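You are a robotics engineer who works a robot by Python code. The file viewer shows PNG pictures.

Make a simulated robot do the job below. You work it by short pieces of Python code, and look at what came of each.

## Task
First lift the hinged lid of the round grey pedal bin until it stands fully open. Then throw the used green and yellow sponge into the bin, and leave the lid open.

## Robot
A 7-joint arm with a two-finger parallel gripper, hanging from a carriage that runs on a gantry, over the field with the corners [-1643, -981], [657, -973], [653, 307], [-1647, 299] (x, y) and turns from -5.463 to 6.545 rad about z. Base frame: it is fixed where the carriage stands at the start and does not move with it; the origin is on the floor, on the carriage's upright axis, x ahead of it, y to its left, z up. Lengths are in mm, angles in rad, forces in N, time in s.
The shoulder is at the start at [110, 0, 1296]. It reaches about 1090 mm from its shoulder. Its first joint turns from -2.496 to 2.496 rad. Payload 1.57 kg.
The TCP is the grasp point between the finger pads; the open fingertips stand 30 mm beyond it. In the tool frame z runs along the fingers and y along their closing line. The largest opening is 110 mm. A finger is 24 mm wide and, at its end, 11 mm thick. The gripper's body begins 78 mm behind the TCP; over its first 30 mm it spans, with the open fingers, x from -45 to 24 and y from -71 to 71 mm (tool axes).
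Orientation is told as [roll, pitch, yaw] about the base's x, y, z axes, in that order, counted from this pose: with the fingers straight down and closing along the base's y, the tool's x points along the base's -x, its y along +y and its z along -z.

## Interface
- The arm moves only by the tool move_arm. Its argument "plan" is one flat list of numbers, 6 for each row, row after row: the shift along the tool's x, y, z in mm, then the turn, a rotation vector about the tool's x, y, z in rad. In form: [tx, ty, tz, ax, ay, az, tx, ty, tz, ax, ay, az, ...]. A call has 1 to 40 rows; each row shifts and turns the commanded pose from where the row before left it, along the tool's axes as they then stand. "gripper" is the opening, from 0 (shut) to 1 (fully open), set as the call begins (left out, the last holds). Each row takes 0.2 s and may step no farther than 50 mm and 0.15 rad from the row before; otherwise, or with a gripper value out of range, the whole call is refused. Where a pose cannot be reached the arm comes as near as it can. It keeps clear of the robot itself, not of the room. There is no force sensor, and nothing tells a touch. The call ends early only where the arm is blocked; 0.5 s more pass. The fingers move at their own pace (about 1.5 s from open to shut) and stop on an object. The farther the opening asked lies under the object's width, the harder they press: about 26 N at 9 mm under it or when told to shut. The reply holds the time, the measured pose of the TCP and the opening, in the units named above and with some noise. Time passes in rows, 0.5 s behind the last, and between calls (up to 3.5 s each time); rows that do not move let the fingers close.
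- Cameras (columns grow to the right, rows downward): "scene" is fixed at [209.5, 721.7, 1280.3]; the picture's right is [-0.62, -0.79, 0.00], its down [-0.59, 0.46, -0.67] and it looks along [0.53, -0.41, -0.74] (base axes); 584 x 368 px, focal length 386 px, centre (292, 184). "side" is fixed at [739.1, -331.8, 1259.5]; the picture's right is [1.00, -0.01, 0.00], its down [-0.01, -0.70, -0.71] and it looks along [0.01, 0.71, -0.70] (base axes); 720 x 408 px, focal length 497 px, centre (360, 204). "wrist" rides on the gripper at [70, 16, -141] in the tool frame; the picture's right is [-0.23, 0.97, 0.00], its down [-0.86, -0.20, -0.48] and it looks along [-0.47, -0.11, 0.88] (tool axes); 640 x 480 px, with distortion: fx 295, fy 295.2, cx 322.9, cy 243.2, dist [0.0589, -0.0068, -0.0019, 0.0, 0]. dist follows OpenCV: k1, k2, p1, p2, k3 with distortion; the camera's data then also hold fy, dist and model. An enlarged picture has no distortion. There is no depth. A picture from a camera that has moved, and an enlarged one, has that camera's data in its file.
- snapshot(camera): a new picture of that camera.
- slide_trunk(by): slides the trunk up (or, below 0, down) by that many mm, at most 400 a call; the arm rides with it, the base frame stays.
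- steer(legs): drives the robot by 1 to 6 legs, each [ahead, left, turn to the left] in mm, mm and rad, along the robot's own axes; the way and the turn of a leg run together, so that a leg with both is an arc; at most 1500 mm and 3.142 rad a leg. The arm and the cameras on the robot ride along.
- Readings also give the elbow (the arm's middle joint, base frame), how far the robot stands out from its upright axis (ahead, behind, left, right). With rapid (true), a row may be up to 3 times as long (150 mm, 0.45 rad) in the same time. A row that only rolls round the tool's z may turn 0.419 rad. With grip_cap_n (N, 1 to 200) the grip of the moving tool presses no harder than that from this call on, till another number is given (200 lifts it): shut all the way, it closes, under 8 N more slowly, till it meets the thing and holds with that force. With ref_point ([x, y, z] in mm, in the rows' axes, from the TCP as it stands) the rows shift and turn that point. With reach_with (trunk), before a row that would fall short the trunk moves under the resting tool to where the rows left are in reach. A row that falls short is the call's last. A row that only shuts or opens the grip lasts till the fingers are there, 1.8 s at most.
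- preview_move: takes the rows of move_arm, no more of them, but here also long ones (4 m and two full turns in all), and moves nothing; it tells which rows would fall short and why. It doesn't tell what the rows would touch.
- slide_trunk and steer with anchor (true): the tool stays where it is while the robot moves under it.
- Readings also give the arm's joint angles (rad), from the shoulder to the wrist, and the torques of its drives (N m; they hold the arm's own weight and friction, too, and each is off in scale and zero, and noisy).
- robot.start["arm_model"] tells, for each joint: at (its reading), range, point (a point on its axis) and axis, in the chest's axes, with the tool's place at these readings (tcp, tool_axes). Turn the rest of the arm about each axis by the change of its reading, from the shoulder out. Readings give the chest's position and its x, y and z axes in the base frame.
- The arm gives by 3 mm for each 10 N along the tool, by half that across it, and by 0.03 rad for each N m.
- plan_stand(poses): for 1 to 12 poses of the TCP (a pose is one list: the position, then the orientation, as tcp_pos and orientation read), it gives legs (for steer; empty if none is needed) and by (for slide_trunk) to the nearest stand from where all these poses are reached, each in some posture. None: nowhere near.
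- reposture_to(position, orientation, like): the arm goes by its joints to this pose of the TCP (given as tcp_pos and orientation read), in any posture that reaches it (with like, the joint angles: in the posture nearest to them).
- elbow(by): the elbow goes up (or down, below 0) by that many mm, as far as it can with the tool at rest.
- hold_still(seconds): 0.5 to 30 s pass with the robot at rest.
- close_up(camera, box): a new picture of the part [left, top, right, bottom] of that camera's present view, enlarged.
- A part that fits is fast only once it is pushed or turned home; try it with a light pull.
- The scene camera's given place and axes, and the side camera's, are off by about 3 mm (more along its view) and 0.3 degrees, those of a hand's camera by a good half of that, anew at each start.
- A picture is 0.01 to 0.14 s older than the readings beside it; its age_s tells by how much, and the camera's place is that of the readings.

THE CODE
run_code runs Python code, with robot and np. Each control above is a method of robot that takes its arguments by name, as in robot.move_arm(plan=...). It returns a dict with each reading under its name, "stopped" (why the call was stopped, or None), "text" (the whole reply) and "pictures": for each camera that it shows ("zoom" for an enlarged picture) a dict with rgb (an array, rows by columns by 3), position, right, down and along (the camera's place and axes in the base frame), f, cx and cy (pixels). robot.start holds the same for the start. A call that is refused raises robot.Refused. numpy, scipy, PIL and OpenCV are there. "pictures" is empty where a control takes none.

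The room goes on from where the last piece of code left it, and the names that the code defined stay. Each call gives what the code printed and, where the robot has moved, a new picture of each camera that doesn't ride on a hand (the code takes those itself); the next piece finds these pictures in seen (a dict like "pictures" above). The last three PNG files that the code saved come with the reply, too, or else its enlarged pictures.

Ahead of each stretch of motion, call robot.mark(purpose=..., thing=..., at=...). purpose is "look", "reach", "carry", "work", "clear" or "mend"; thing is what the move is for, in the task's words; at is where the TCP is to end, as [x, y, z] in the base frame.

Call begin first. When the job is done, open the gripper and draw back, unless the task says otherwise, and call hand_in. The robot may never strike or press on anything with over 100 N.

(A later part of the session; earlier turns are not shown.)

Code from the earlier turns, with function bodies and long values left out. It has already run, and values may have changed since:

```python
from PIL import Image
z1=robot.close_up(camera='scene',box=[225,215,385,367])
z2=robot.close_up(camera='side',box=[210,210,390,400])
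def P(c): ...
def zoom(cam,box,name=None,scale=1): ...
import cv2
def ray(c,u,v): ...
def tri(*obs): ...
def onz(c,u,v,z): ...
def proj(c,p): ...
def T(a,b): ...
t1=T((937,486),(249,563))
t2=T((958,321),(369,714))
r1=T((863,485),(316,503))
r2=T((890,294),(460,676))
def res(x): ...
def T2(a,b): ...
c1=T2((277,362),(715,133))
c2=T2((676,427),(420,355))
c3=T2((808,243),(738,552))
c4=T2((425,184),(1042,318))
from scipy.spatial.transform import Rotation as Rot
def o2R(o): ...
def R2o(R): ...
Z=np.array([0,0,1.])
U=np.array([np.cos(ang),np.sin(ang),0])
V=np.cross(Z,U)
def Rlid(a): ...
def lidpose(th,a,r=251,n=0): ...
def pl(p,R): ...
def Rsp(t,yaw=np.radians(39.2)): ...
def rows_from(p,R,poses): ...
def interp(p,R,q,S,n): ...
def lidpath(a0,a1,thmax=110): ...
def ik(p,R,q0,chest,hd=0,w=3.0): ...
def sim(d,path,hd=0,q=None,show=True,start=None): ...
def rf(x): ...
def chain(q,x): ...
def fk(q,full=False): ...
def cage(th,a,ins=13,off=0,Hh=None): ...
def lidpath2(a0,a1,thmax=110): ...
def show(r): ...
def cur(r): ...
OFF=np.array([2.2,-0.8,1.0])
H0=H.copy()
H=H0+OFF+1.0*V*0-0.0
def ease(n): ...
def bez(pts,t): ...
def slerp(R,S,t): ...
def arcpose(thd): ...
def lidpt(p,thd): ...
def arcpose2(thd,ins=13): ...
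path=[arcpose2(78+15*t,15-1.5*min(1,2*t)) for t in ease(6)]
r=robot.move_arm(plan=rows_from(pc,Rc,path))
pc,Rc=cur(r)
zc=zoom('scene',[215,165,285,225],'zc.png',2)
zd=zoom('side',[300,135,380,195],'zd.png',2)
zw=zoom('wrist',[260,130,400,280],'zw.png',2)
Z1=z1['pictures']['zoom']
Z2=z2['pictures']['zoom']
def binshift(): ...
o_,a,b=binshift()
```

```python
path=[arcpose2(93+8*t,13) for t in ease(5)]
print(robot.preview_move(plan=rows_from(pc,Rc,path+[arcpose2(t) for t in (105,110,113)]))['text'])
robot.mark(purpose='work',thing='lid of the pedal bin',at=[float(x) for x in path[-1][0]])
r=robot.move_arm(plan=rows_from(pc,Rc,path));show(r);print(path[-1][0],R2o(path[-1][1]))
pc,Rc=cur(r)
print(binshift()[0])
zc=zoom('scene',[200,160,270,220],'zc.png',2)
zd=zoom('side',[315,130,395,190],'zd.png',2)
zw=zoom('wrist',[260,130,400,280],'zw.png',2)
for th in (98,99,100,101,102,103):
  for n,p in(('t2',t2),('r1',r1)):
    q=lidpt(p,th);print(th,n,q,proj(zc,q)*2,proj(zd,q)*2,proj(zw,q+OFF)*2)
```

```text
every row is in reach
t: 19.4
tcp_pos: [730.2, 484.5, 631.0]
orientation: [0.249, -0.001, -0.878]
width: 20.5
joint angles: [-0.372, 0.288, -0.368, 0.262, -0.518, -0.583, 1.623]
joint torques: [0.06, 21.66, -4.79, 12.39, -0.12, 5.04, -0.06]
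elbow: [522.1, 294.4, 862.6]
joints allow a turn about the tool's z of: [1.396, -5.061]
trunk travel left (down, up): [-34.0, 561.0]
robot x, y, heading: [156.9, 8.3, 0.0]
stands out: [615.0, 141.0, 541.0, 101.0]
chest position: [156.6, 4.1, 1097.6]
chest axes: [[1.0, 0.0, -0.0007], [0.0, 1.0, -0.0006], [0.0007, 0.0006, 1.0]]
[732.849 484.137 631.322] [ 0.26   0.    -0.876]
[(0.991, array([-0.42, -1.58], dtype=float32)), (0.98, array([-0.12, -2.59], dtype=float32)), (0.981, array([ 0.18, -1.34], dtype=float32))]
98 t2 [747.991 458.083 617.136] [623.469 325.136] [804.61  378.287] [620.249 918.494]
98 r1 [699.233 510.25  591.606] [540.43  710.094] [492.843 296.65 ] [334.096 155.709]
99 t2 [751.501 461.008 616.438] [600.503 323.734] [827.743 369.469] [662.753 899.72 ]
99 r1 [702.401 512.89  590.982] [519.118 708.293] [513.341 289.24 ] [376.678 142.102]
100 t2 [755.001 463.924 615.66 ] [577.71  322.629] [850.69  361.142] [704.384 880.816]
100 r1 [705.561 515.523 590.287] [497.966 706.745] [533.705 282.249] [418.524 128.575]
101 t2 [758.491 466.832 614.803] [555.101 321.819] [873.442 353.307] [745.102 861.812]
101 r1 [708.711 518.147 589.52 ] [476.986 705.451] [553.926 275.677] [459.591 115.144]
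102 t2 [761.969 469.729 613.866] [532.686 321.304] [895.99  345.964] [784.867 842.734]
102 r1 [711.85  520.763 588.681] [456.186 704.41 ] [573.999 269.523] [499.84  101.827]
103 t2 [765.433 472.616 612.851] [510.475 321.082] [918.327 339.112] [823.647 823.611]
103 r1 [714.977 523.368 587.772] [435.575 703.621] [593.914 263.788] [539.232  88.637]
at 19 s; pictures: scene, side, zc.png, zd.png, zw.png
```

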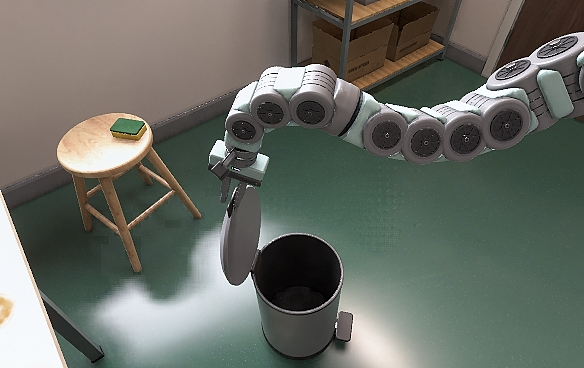

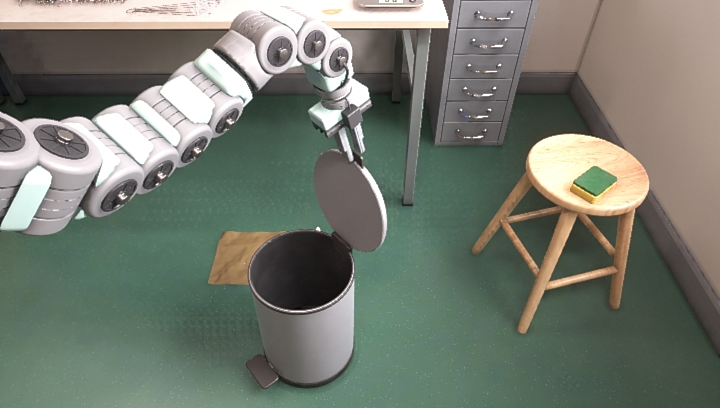

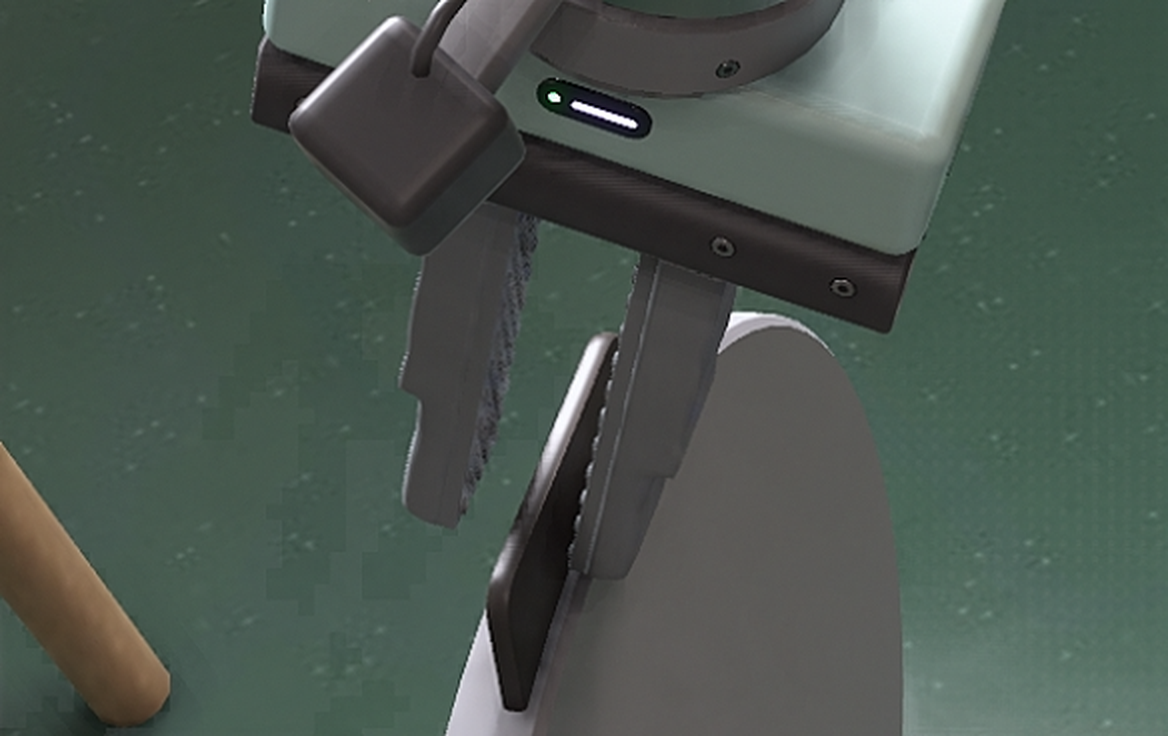

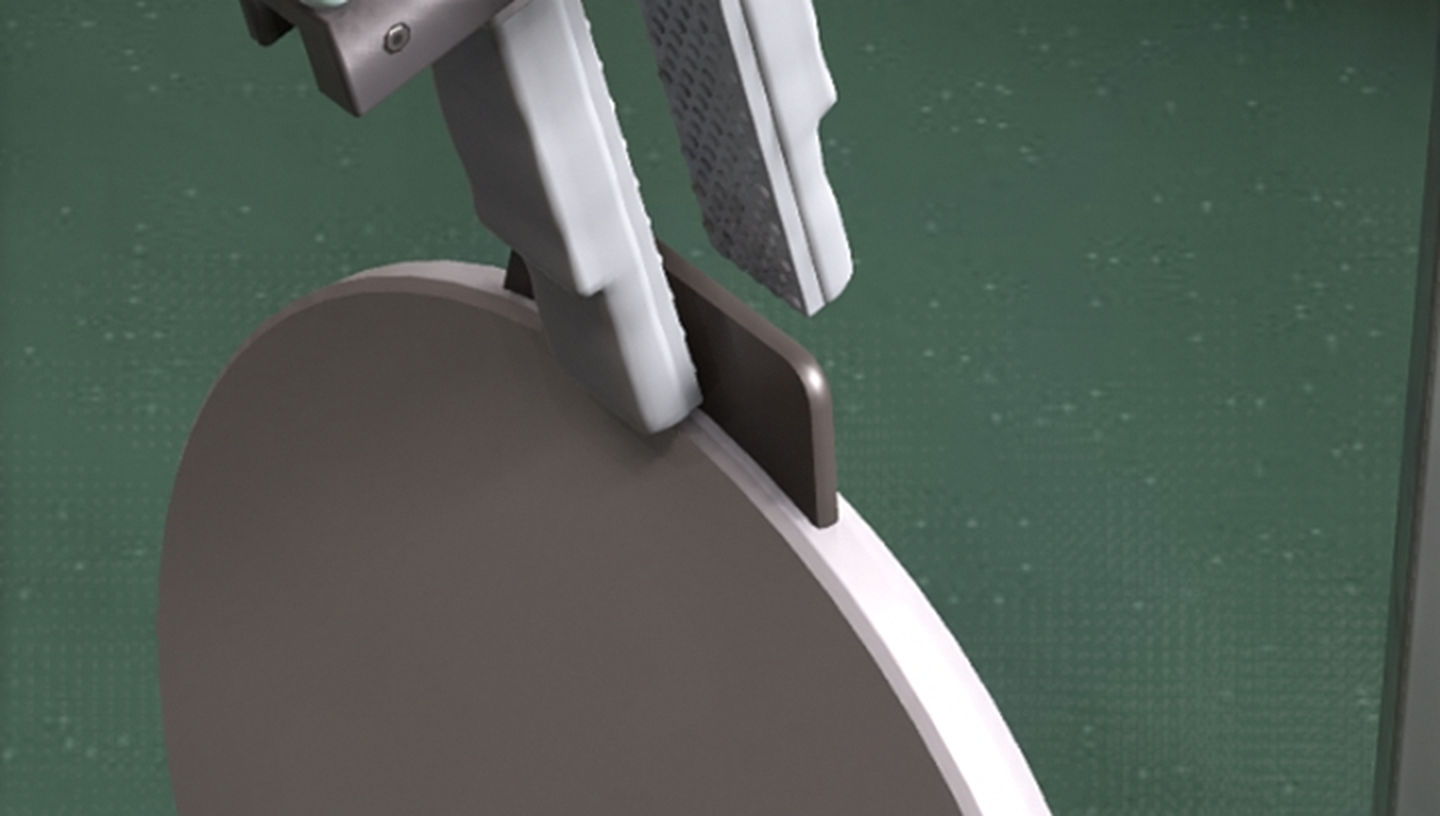

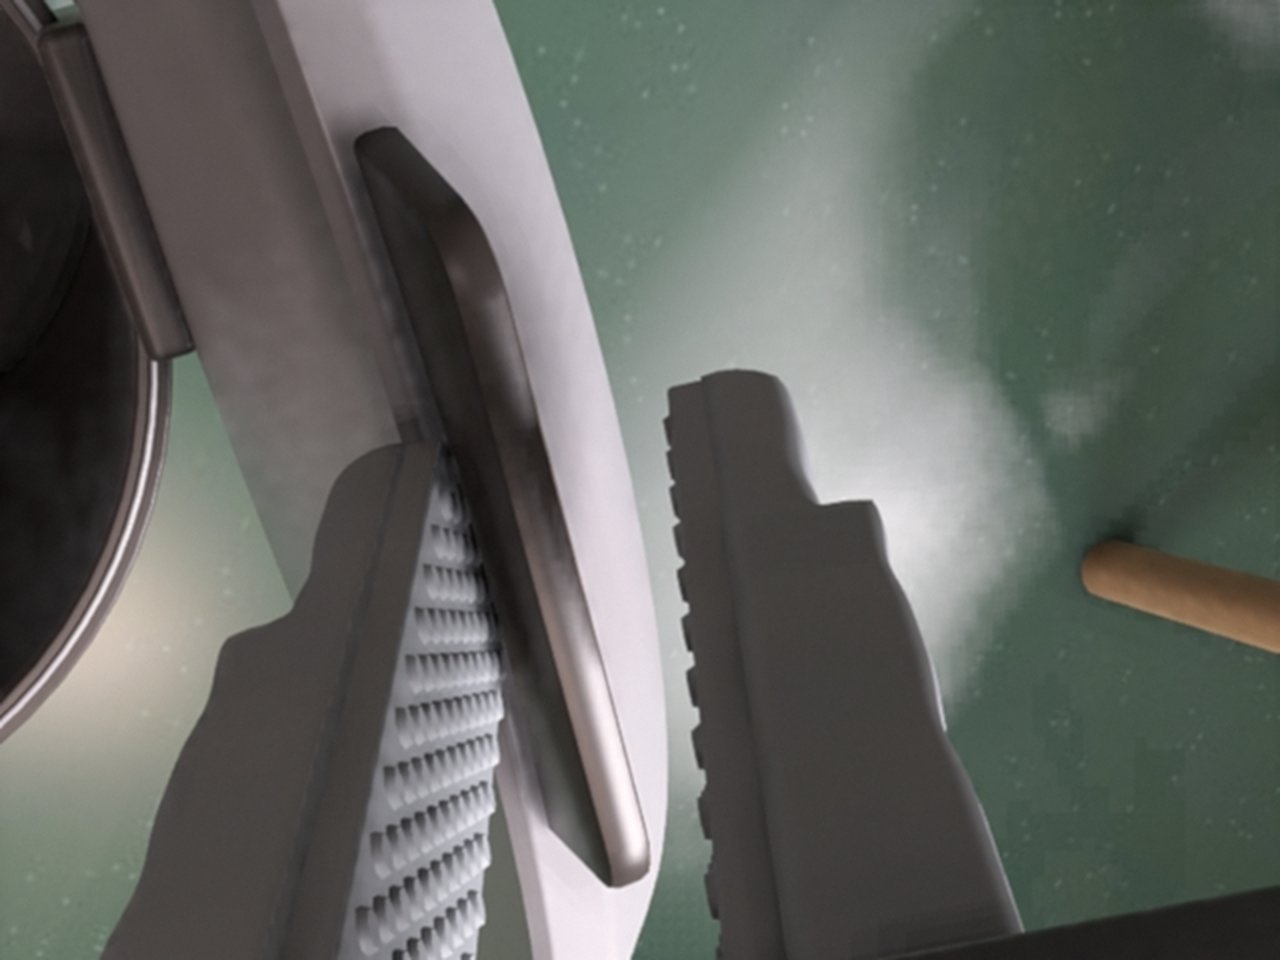

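```python
SC=robot.start['pictures']['scene'];SD=robot.start['pictures']['side']
print('table leg foot',onz(SD,408,205,0),onz(SC,97,360,0))
for z in(700,750,800): print('table corner',z,onz(SD,447,28,z),onz(SD,150,28,z),onz(SC,0,192,z),onz(SC,66,367,z))
print('wall',onz(SD,570,95,0),onz(SD,715,370,0),onz(SC,290,84,0),onz(SC,10,208,0))
print('cabinet',onz(SD,436,146,0),onz(SD,502,146,0))
print('stool',[onz(SD,u,v,445).round(0) for u,v in((526,165),(649,180),(580,134),(590,210))])
qn=np.array(r['joint angles']);print(fk(qn)[0]+r['chest position'],pc)
SP=np.array([1303.4,542.6,0])+OFF
for hd in(-20,-10,0,10):
  for dz in(-115,):
    for t in(0,10,20):
        R=Rsp(np.radians(t));tp=np.array([SP[0],SP[1],453.]);G=tp-30*R[:,2]
        print(hd,dz,t);sim(np.array([650,300,dz]),[(G+[0,0,150],R),(G,R)],hd=np.radians(hd),q=qn)
```

```text
table leg foot [923.017 946.5     0.   ] [904.209 961.936   0.   ]
table corner 700 [968.099 870.799 700.   ] [219.607 876.862 700.   ] [958.954 871.349 700.   ] [541.99  868.528 700.   ]
table corner 750 [947.635 763.328 750.   ] [266.032 768.849 750.   ] [894.379 858.455 750.   ] [513.342 855.877 750.   ]
table corner 800 [927.17  655.857 800.   ] [312.457 660.837 800.   ] [829.805 845.561 800.   ] [484.694 843.226 800.   ]
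wall [1735.539 1671.86     0.   ] [1703.387  304.711    0.   ] [1735.887 -454.619    0.   ] [1739.164 1037.902    0.   ]
cabinet [1064.822 1291.255    0.   ] [1336.237 1289.057    0.   ]
stool [array([1170.,  638.,  445.]), array([1459.,  578.,  445.]), array([1350.,  768.,  445.]), array([1278.,  475.,  445.])]
[731.818 483.761 633.41 ] [730.2 484.5 631. ]
-20 -115 0
[1306.  542.  633.] [-0.186  0.345 -0.459  0.173 -0.441 -0.628 -0.149] 0.0
[1306.  542.  483.] [-0.507  0.351 -0.199  0.082 -0.195 -0.472 -0.145] 0.1
-20 -115 10
[1302.  539.  633.] [-0.286  0.239 -0.474  0.309 -0.693 -0.636 -0.406] 0.1
[1302.  539.  483.] [-0.317  0.233 -0.332  0.208 -0.444 -0.491 -0.288] 0.0
-20 -115 20
[1298.  535.  631.] [-0.492  0.184 -0.364  0.418 -0.56  -0.634 -0.525] 0.1
[1298.  535.  481.] [-0.409  0.159 -0.288  0.307 -0.367 -0.478 -0.433] 0.0
-10 -115 0
[1306.  542.  633.] [-0.001  0.312 -0.474  0.212 -0.547 -0.652 -0.239] 0.0
[1306.  542.  483.] [-0.217  0.319 -0.261  0.118 -0.293 -0.499 -0.18 ] 0.1
-10 -115 10
[1302.  539.  633.] [-0.148  0.225 -0.456  0.342 -0.711 -0.653 -0.481] 0.0
[1302.  539.  483.] [-0.128  0.21  -0.338  0.239 -0.474 -0.508 -0.356] 0.0
-10 -115 20
[1298.  535.  631.] [-0.284  0.171 -0.396  0.432 -0.626 -0.637 -0.599] 0.0
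[1298.  535.  481.] [-0.181  0.141 -0.317  0.322 -0.414 -0.485 -0.502] 0.0
0 -115 0
[1306.  542.  633.] [ 0.168  0.29  -0.475  0.243 -0.615 -0.668 -0.323] 0.0
[1306.  542.  483.] [ 0.024  0.295 -0.292  0.145 -0.357 -0.517 -0.229] 0.1
0 -115 10
[1302.  539.  633.] [ 0.03   0.215 -0.455  0.36  -0.735 -0.661 -0.543] 0.0
[1302.  539.  483.] [ 0.076  0.194 -0.348  0.257 -0.5   -0.518 -0.416] 0.0
0 -115 20
[1298.  535.  631.] [-0.082  0.163 -0.412  0.443 -0.659 -0.642 -0.66 ] 0.0
[1298.  535.  481.] [ 0.037  0.129 -0.333  0.334 -0.436 -0.491 -0.564] 0.0
10 -115 0
[1306.  542.  633.] [ 0.35   0.279 -0.473  0.261 -0.652 -0.677 -0.387] 0.0
[1306.  542.  483.] [ 0.246  0.28  -0.306  0.161 -0.393 -0.527 -0.277] 0.1
10 -115 10
[1302.  539.  633.] [ 0.23   0.209 -0.461  0.369 -0.756 -0.665 -0.595] 0.0
[1302.  539.  483.] [ 0.289  0.185 -0.356  0.267 -0.518 -0.522 -0.468] 0.0
10 -115 20
[1298.  535.  631.] [ 0.131  0.158 -0.426  0.449 -0.681 -0.644 -0.715] 0.0
[1298.  535.  481.] [ 0.259  0.121 -0.346  0.34  -0.45  -0.495 -0.62 ] 0.0
at 19 s; pictures: none, as the robot has not moved
```

```python
Rv=Rsp(0)
for p_ in ([700,1030,600],[300,1030,600],[1350,600,600],[1400,100,600]):
    print(p_,robot.plan_stand(poses=[pl(np.array(p_,float),Rv)])['text'].replace('\n',' '))
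rel=[(pc-U*6*t,Rc) for t in ease(4)]
pl1=pc-U*6
lift=[(pl1+Z*62*t,Rc) for t in ease(5)]
print(robot.preview_move(plan=rows_from(pc,Rc,rel+lift))['text'])
ch=np.array([156.9,8.3,0])
def to_now(p,R,xy,hd):
    Rh=Rot.from_rotvec([0,0,hd]).as_matrix();return ch+Rh.T@(p-np.array([xy[0],xy[1],0])),Rh.T@R
for hd in (0,-10,-15):
  for t in (0,10):
    R=Rsp(np.radians(t));G=np.array([SP[0],SP[1],453.])-30*R[:,2]
    L=[to_now(G-60*R[:,2],R,(648,300),np.radians(hd)),to_now(G,R,(648,300),np.radians(hd))]
    print(hd,t,robot.preview_move(plan=rows_from(pc,Rc,rel+lift+L))['text'])
```

```text
[700, 1030, 600] legs: [[375.3, 298.8, 0.0], [0.0, 0.0, 1.047]] by: 0.0
[300, 1030, 600] legs: [[75.3, 297.8, 0.0], [0.0, 0.0, 1.047]] by: 0.0
[1350, 600, 600] legs: [[495.1, 299.2, 0.0]] by: 0.0
[1400, 100, 600] legs: [[495.8, 74.1, 0.0]] by: 0.0
every row is in reach
0 0 every row is in reach
0 10 every row is in reach
-10 0 every row is in reach
-10 10 every row is in reach
-15 0 every row is in reach
-15 10 every row is in reach
at 19 s; pictures: scene, side
```

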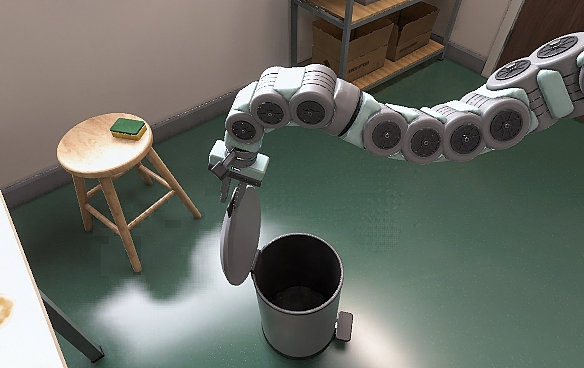

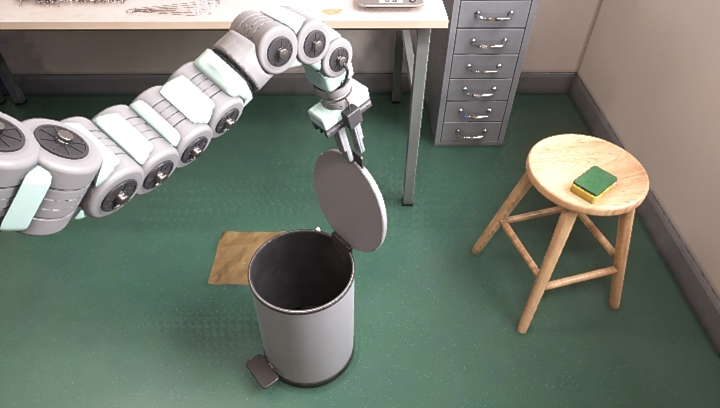

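```python
robot.mark(purpose='clear',thing='lid of the pedal bin',at=[float(x) for x in lift[-1][0]])
r=robot.move_arm(plan=rows_from(pc,Rc,rel+lift),gripper=92/110);show(r)
pc,Rc=cur(r)
print(binshift()[0])
zc=zoom('scene',[200,160,270,220],'zc.png',2)
zd=zoom('side',[315,130,395,190],'zd.png',2)
for th in (95,96,97,98,99):
  for n,p in(('t2',t2),('r1',r1)):
    q=lidpt(p,th);print(th,n,q,proj(zc,q)*2,proj(zd,q)*2)
```

```text
t: 22.9
tcp_pos: [726.0, 480.3, 692.9]
orientation: [0.259, 0.002, -0.879]
width: 91.7
joint angles: [-0.284, 0.298, -0.469, 0.281, -0.649, -0.628, 1.592]
joint torques: [-0.17, 16.96, -5.11, 4.46, 0.12, 0.36, -0.03]
elbow: [515.6, 298.4, 893.8]
joints allow a turn about the tool's z of: [1.396, -4.712]
trunk travel left (down, up): [-34.0, 561.0]
robot x, y, heading: [156.9, 8.3, 0.0]
stands out: [625.0, 140.0, 537.0, 100.0]
chest position: [157.4, 3.5, 1094.1]
chest axes: [[1.0, 0.0001, 0.0], [-0.0001, 1.0, 0.0001], [0.0, -0.0001, 1.0]]
[(0.999, array([-0.12,  0.03], dtype=float32)), (0.996, array([ 0.02, -0.13], dtype=float32)), (0.997, array([ 0.04, -0.1 ], dtype=float32))]
95 t2 [737.411 449.268 618.752] [693.297 331.12 ] [734.184 407.693]
95 r1 [689.684 502.294 593.043] [605.238 717.02 ] [430.627 321.385]
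96 t2 [740.944 452.212 618.293] [669.877 328.828] [757.821 397.401]
96 r1 [692.873 504.951 592.636] [583.5   714.458] [451.478 312.723]
97 t2 [744.471 455.151 617.755] [646.597 326.834] [781.299 387.598]
97 r1 [696.056 507.604 592.157] [561.895 712.149] [472.22  304.478]
98 t2 [747.991 458.083 617.136] [623.469 325.136] [804.61  378.287]
98 r1 [699.233 510.25  591.606] [540.43  710.094] [492.843 296.65 ]
99 t2 [751.501 461.008 616.438] [600.503 323.734] [827.743 369.469]
99 r1 [702.401 512.89  590.982] [519.118 708.293] [513.341 289.24 ]
at 23 s; pictures: scene, side, zc.png, zd.png
```

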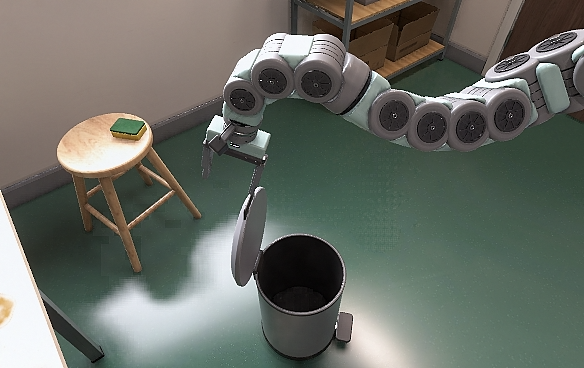

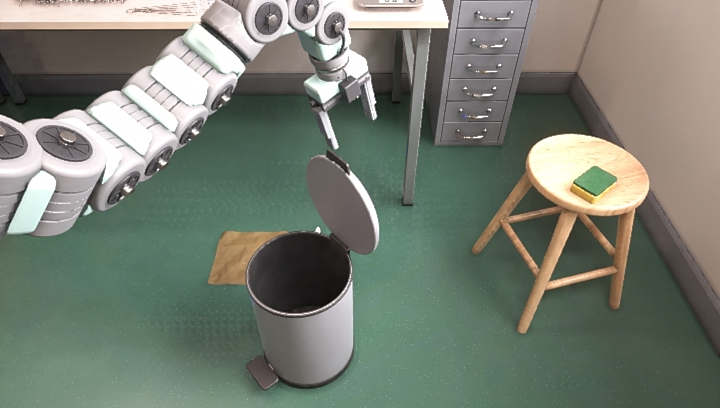

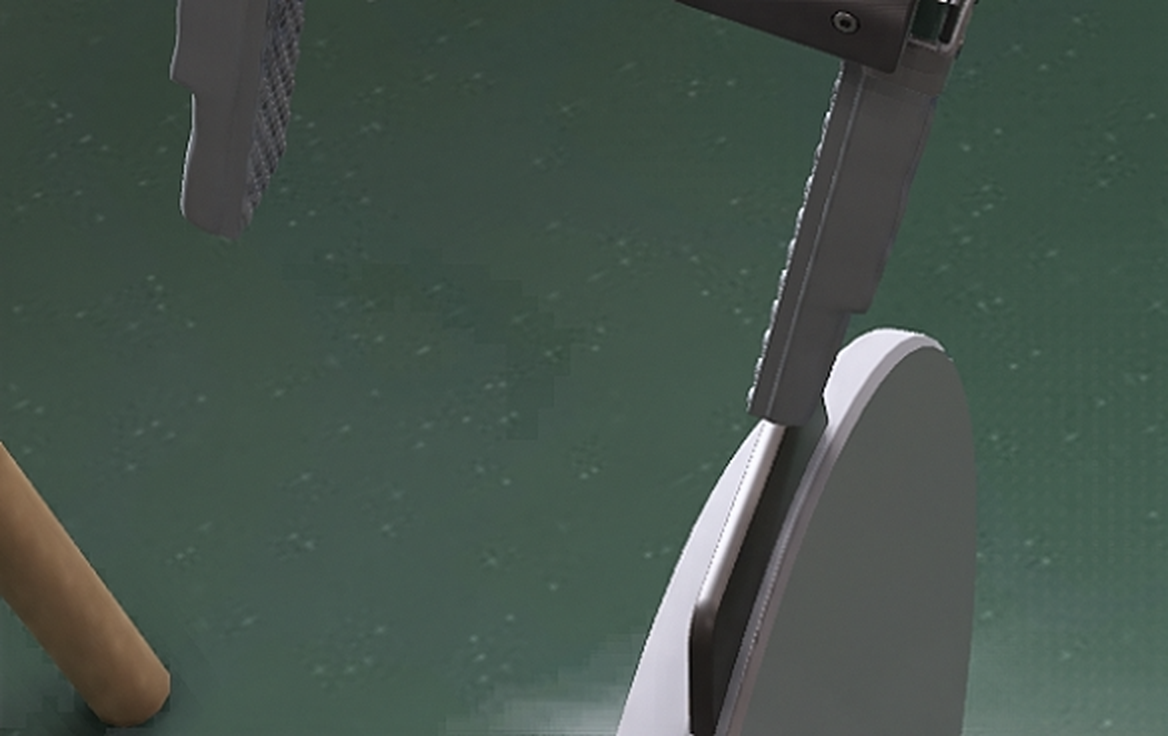

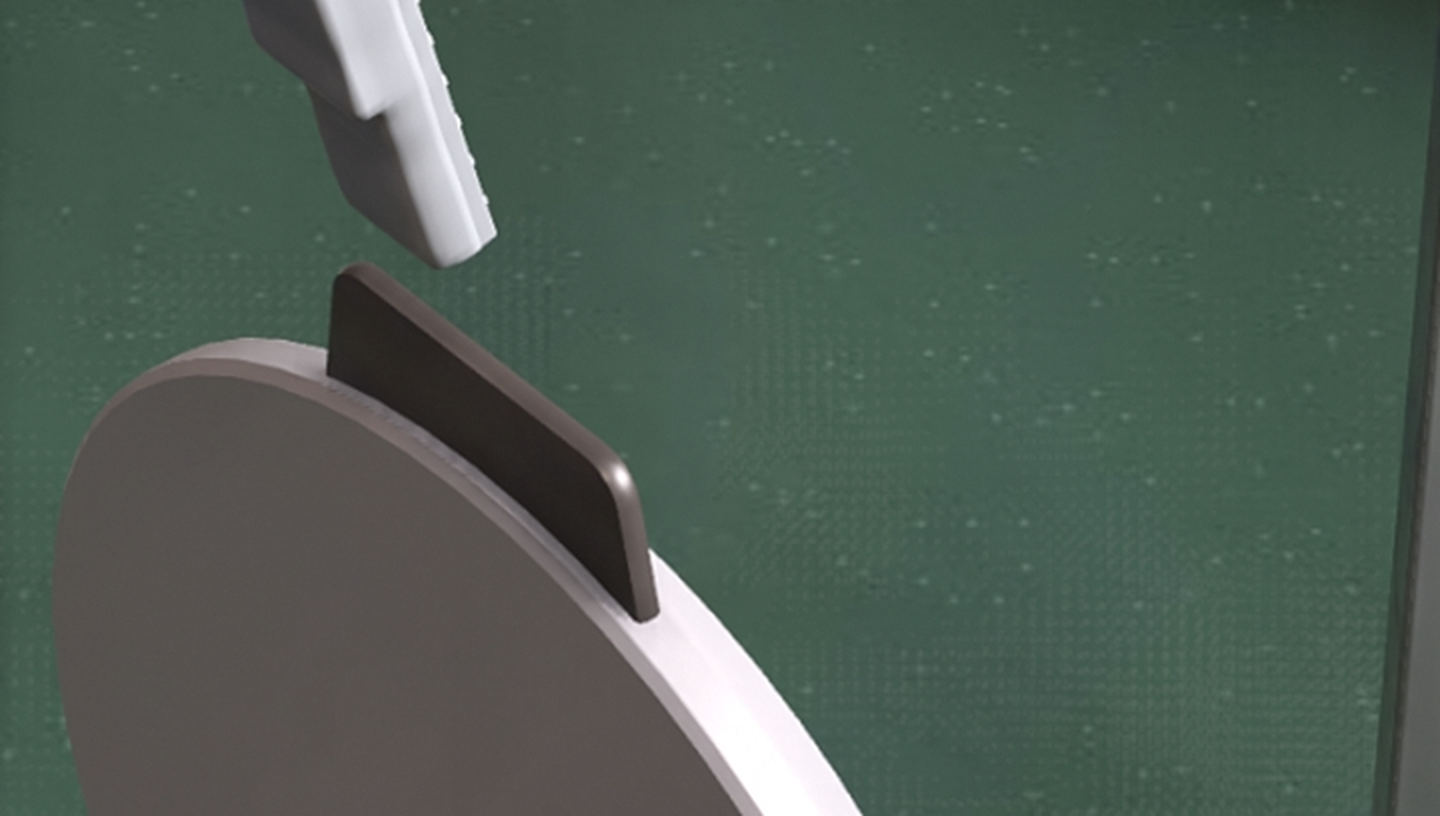

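```python
zc2=zoom('scene',[210,170,280,230],'zc.png',2)
zd2=zoom('side',[315,130,395,190],'zd.png',2)
print(np.abs(zd2['rgb'].astype(int)-zd['rgb']).mean())
for th in (88,89,90,91,92):
  for n,p in(('t1',t1),('t2',t2),('r1',r1),('r2',r2)):
    q=lidpt(p,th);print(th,n,q,proj(zc2,q)*2,proj(zd2,q)*2)
zw=zoom('wrist',[160,60,480,380],'zw.png',2)
```

```text
0.8342263525780683
88 t1 [669.662 478.538 619.127] [642.306 510.849] [287.827 285.394]
88 t2 [712.578 428.579 619.705] [737.588 232.832] [565.147 493.338]
88 r1 [667.274 483.623 593.856] [637.6   619.385] [282.337 393.541]
88 r2 [717.066 424.844 594.112] [749.341 298.252] [598.873 641.25 ]
89 t1 [673.205 481.49  619.25 ] [617.111 506.031] [311.931 272.548]
89 t2 [716.129 431.537 619.811] [713.513 228.479] [589.605 479.663]
89 r1 [670.478 486.292 593.958] [615.237 615.073] [303.708 382.013]
89 r2 [720.273 427.516 594.203] [728.142 294.397] [620.574 628.831]
90 t1 [676.748 484.442 619.293] [591.984 501.499] [335.972 260.166]
90 t2 [719.68  434.495 619.836] [689.496 224.417] [613.978 466.463]
90 r1 [673.682 488.962 593.987] [592.931 611.007] [325.033 370.888]
90 r2 [723.481 430.189 594.221] [706.99  290.794] [642.207 616.823]
91 t1 [680.292 487.395 619.255] [566.936 497.254] [359.938 248.252]
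91 t2 [723.231 437.454 619.78 ] [665.548 220.648] [638.255 453.742]
91 r1 [676.886 491.632 593.944] [570.693 607.189] [346.301 360.168]
91 r2 [726.688 432.861 594.167] [685.895 287.444] [663.764 605.229]
92 t1 [683.835 490.346 619.137] [541.981 493.298] [383.82  236.808]
92 t2 [726.78  440.411 619.644] [641.683 217.173] [662.424 441.502]
92 r1 [680.09  494.301 593.828] [548.534 603.62 ] [367.503 349.855]
92 r2 [729.895 435.532 594.039] [664.867 284.349] [685.233 594.052]
at 23 s; pictures: zc.png, zd.png, zw.png
```

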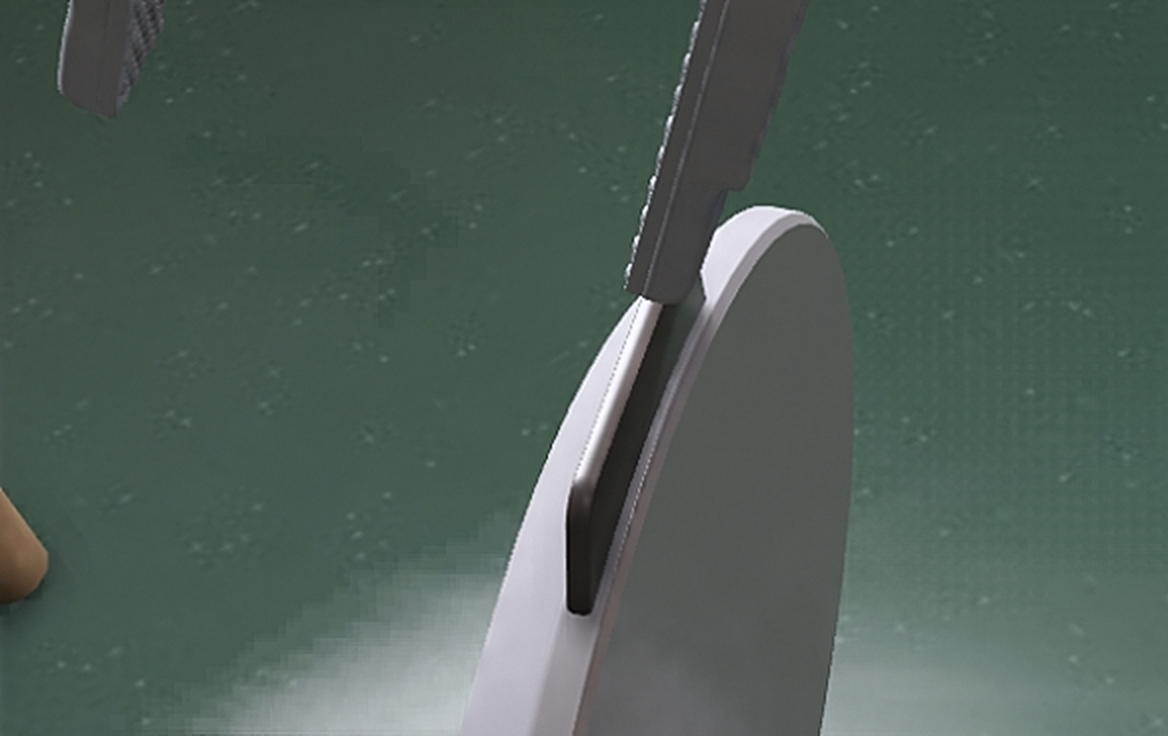

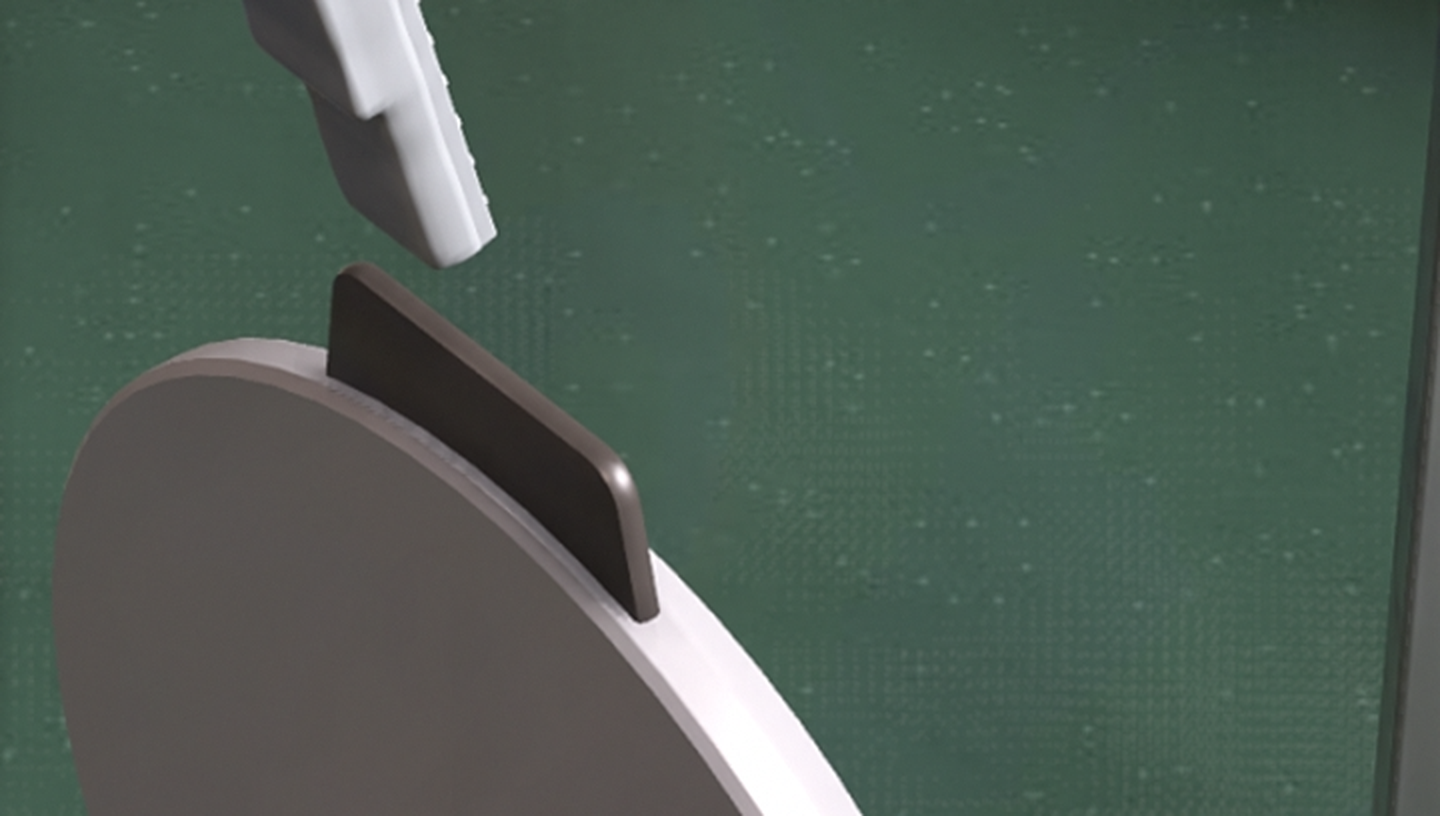

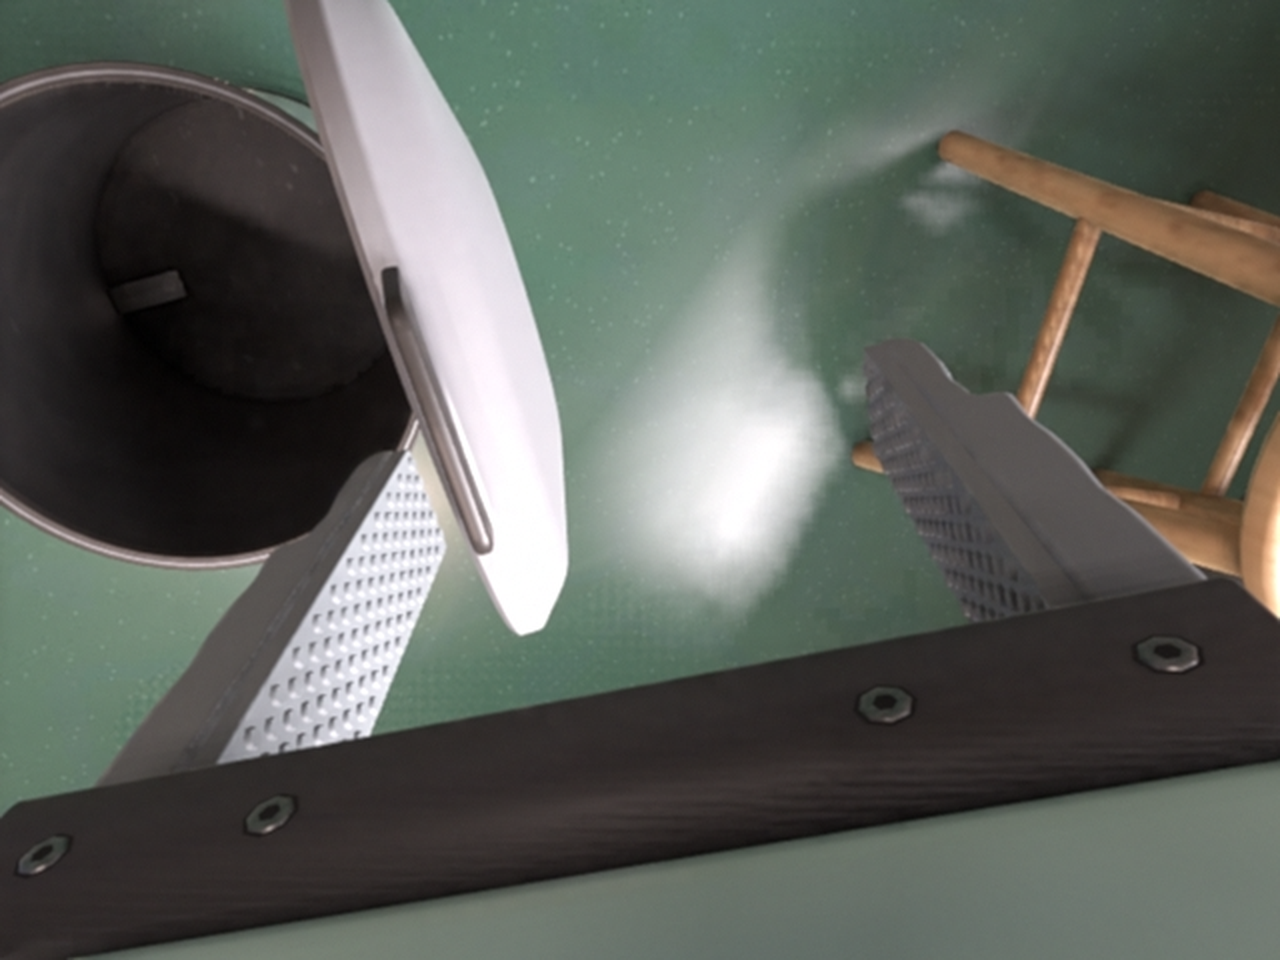

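```python
def lidco(p,thd):
    th=np.radians(thd);er=-U*np.cos(th)+Z*np.sin(th);en=U*np.sin(th)+Z*np.cos(th);return (p-H)@er,(p-H)@en
Ra=o2R([0.337,0.001,-0.868]);tipa=np.array([706.4,460.1,634.6])+Ra@[0,-9.4,30]
rr,nn=lidco(tipa,92.2);print(rr,nn)
loc=np.array([0,-91.7/2,30]);tip0=pc+Rc@loc;print(lidco(tip0,90.5),(tip0-H)@V)
def tipat(thd,r_,n_):
    th=np.radians(thd);er=-U*np.cos(th)+Z*np.sin(th);en=U*np.sin(th)+Z*np.cos(th);return H+r_*er+n_*en
tips=[tipat(90.5,290,nn-4),tipat(90.5,277,nn-6),tipat(90.5,264,nn-6),tipat(90.5,256,nn-4),tipat(91,254,nn),tipat(92.4,254,nn),tipat(93.7,254,nn),tipat(94.6,254,nn),tipat(95,254,nn),tipat(95,254,nn),tipat(95,259,nn-1.5),tipat(95,271,nn-3),tipat(95,287,nn-3),tipat(95,297,nn-3)]
path=[(t_-Rc@loc,Rc) for t_ in tips]
print(np.array([p for p,_ in path]).round(0))
pv=robot.preview_move(plan=rows_from(pc,Rc,path));print(pv['text'])
if 'every row' in pv['text']:
    robot.mark(purpose='mend',thing='lid of the pedal bin',at=[float(x) for x in path[-1][0]])
    r=robot.move_arm(plan=rows_from(pc,Rc,path));show(r);pc,Rc=cur(r)
    print(binshift()[0])
    zc2=zoom('scene',[210,170,280,230],'zc.png',2)
    zd2=zoom('side',[315,130,395,190],'zd.png',2)
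    for th in (93,94,95,96):
      for n,p in(('t2',t2),('r1',r1)):
        q=lidpt(p,th);print(th,n,proj(zc2,q)*2,proj(zd2,q)*2)
```

```text
247.2633065058426 -2.5596023072574017
(np.float64(296.12247315795827), np.float64(-5.346687909852129)) 1.621877891917442
[[726. 478. 687.]
 [724. 477. 674.]
 [724. 477. 661.]
 [726. 478. 653.]
 [731. 482. 651.]
 [735. 486. 651.]
 [740. 490. 650.]
 [743. 492. 650.]
 [744. 493. 650.]
 [744. 493. 650.]
 [743. 493. 655.]
 [743. 492. 667.]
 [744. 493. 683.]
 [745. 494. 693.]]
every row is in reach
t: 26.0
tcp_pos: [747.0, 493.9, 693.0]
orientation: [0.259, 0.002, -0.879]
width: 91.7
joint angles: [-0.262, 0.34, -0.433, 0.229, -0.497, -0.602, 1.684]
joint torques: [-0.39, 16.55, -4.64, 4.75, 0.08, 0.29, -0.03]
elbow: [545.2, 294.0, 911.2]
joints allow a turn about the tool's z of: [1.222, -4.887]
trunk travel left (down, up): [-34.0, 561.0]
robot x, y, heading: [156.9, 8.3, 0.0]
stands out: [645.0, 140.0, 551.0, 100.0]
chest position: [157.6, 3.5, 1094.3]
chest axes: [[1.0, 0.0, 0.0001], [0.0, 1.0, 0.0001], [-0.0001, -0.0001, 1.0]]
[(0.999, array([-0.12,  0.05], dtype=float32)), (0.996, array([ 0.02, -0.15], dtype=float32)), (0.998, array([ 0.04, -0.11], dtype=float32))]
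93 t2 [617.911 213.993] [686.476 429.746]
93 r1 [526.465 600.302] [388.631 339.952]
94 t2 [594.245 211.108] [710.399 418.476]
94 r1 [504.496 597.235] [409.675 330.462]
95 t2 [570.697 208.52 ] [734.184 407.693]
95 r1 [482.638 594.42 ] [430.627 321.385]
96 t2 [547.277 206.228] [757.821 397.401]
96 r1 [460.9   591.858] [451.478 312.723]
at 26 s; pictures: scene, side, zc.png, zd.png
```

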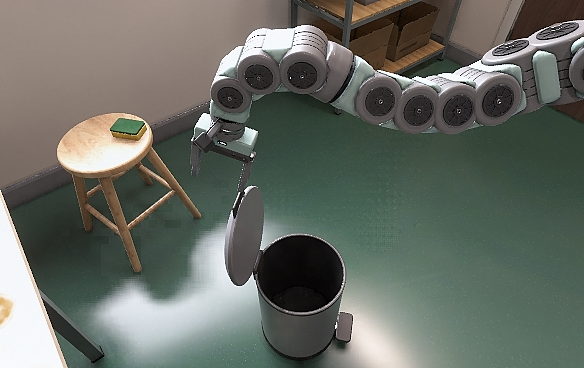

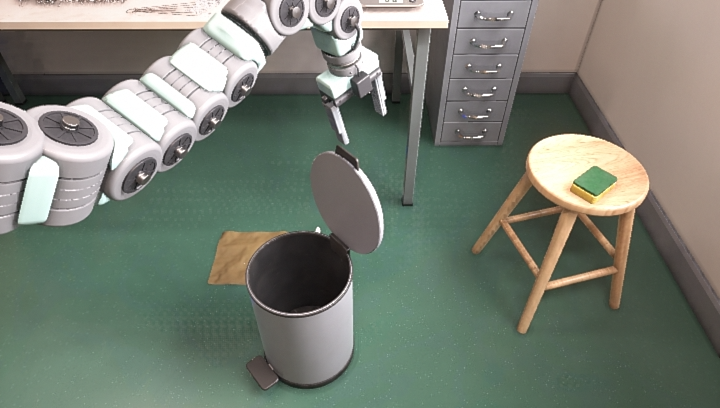

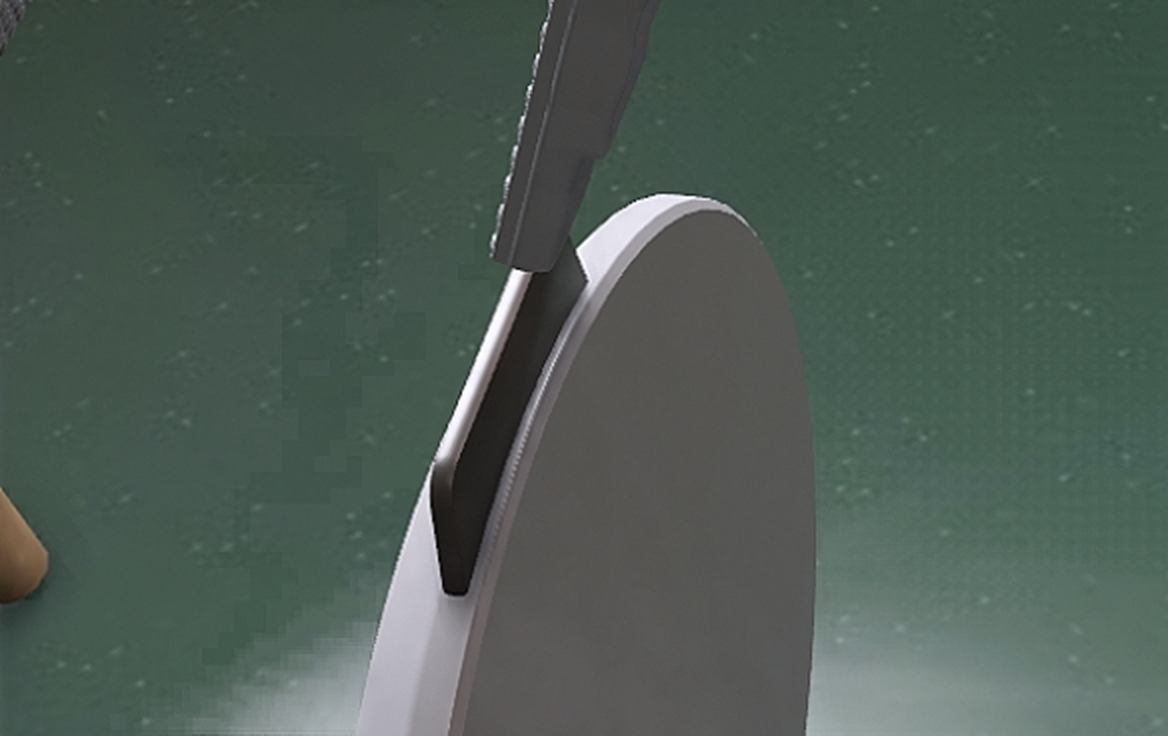

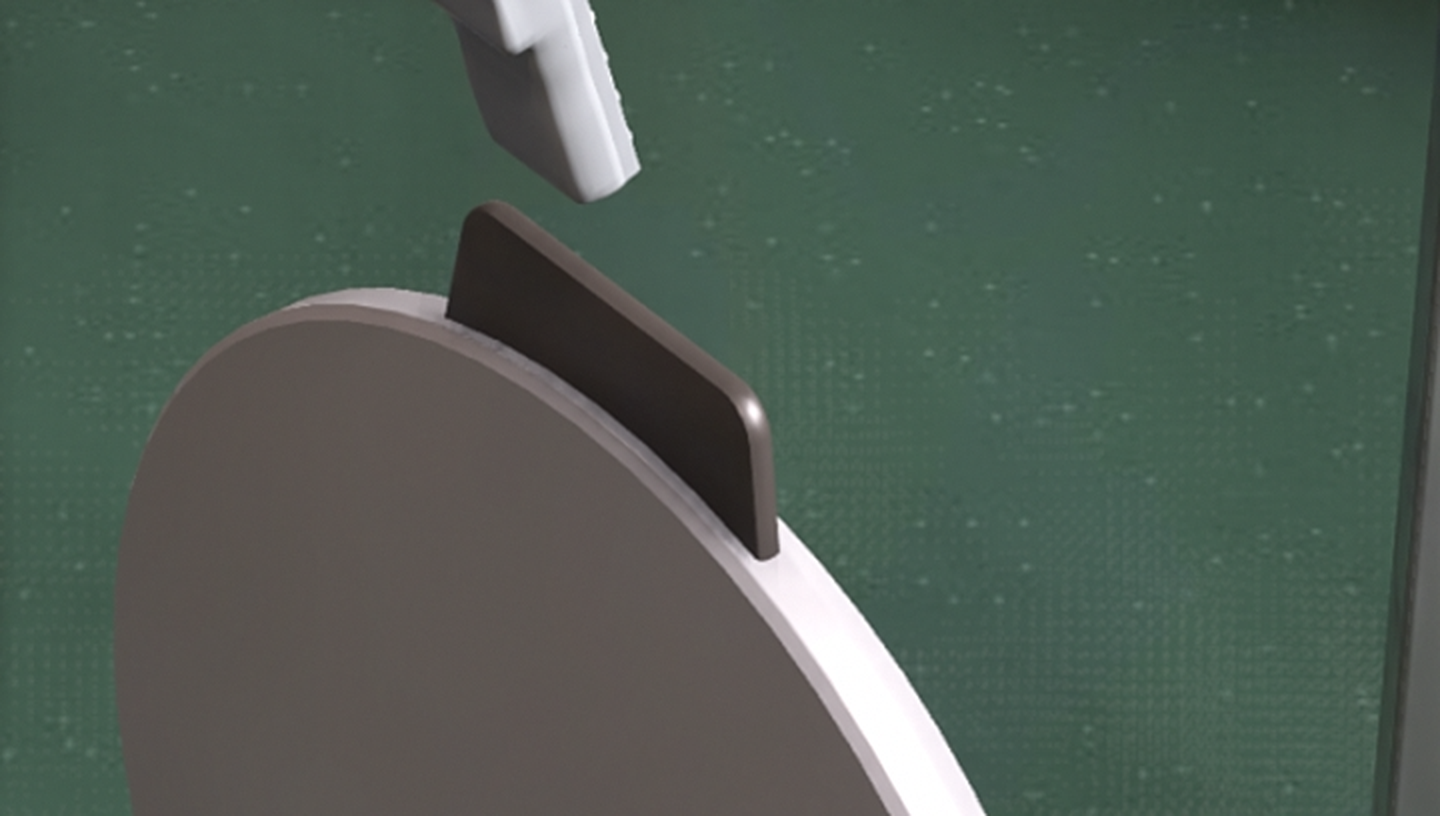

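```python
hd=np.radians(-15);dxy=np.array([646,297])-np.array(r['robot x, y, heading'][:2])
c_,s_=np.cos(-hd/2),np.sin(-hd/2);tw=np.array([[c_,-s_],[s_,c_]])@dxy*(hd/2)/np.sin(hd/2);print(tw)
Rs10=Rsp(np.radians(5));G=np.array([SP[0],SP[1],454.])-30*Rs10[:,2]
robot.mark(purpose='reach',thing='green and yellow sponge',at=[float(x) for x in G])
r=robot.steer(legs=[[float(tw[0]),float(tw[1]),float(hd)]]);show(r);pc,Rc=cur(r)
W=robot.snapshot(camera='wrist')['pictures']['wrist'];Image.fromarray(W['rgb']).save('w.png')
```

```text
[448.513 351.072]
t: 29.5
tcp_pos: [1345.5, 609.4, 691.8]
orientation: [0.257, 0.003, -1.146]
width: 91.7
joint angles: [-0.262, 0.34, -0.433, 0.229, -0.497, -0.602, 1.684]
joint torques: [-0.67, 17.07, -4.28, 4.44, 0.09, 0.3, -0.03]
elbow: [1095.4, 470.9, 911.5]
trunk travel left (down, up): [-32.0, 563.0]
robot x, y, heading: [646.3, 292.1, -0.271]
stands out: [645.0, 140.0, 551.0, 100.0]
chest position: [648.0, 295.0, 1094.0]
chest axes: [[0.9642, -0.2653, 0.0001], [0.2653, 0.9642, 0.0001], [-0.0001, -0.0001, 1.0]]
at 30 s; pictures: scene, side, w.png
```

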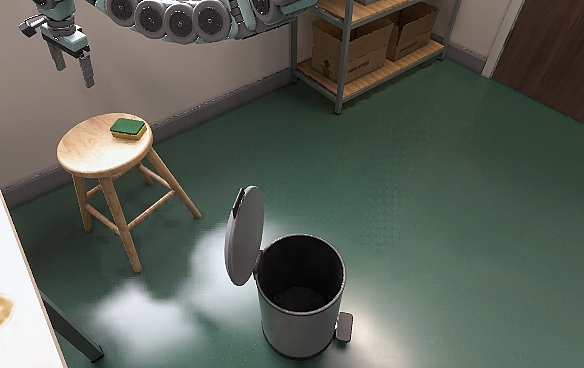

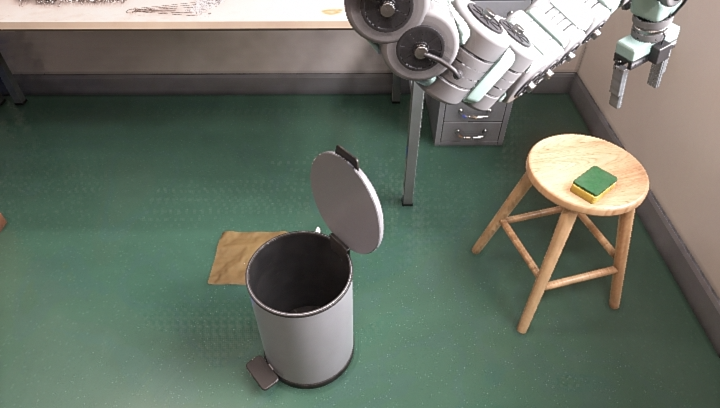

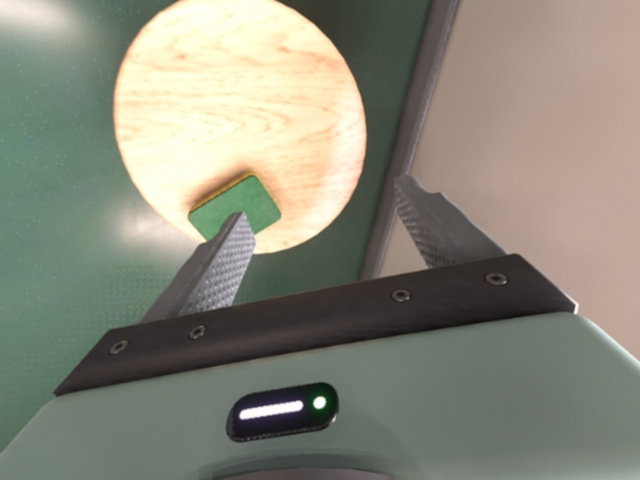

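```python
zw=zoom('wrist',[170,160,300,260],'zw.png',2)
for c_ in (c1,c2,c3,c4): print(proj(zw,c_+OFF)*2)
zc=zoom('scene',[35,35,115,95],'zc.png',2)
zd=zoom('side',[595,55,685,115],'zd.png',2)
for loc_ in((12,-45.8,30),(-12,-45.8,30),(12,45.8,30),(-12,45.8,30)):
    m=pc+Rc@np.array(loc_);print(loc_,proj(zc,m-OFF)*2,proj(zd,m-OFF)*2)
```

```text
[841.49  121.829]
[183.193 531.375]
[505.994 906.371]
[1121.516  534.148]
(12, -45.8, 30) [722.888 635.367] [341.435 646.475]
(-12, -45.8, 30) [802.995 583.278] [453.235 722.097]
(12, 45.8, 30) [409.858 447.996] [799.656 399.883]
(-12, 45.8, 30) [493.222 398.769] [916.907 471.306]
at 30 s; pictures: zw.png, zc.png, zd.png
```

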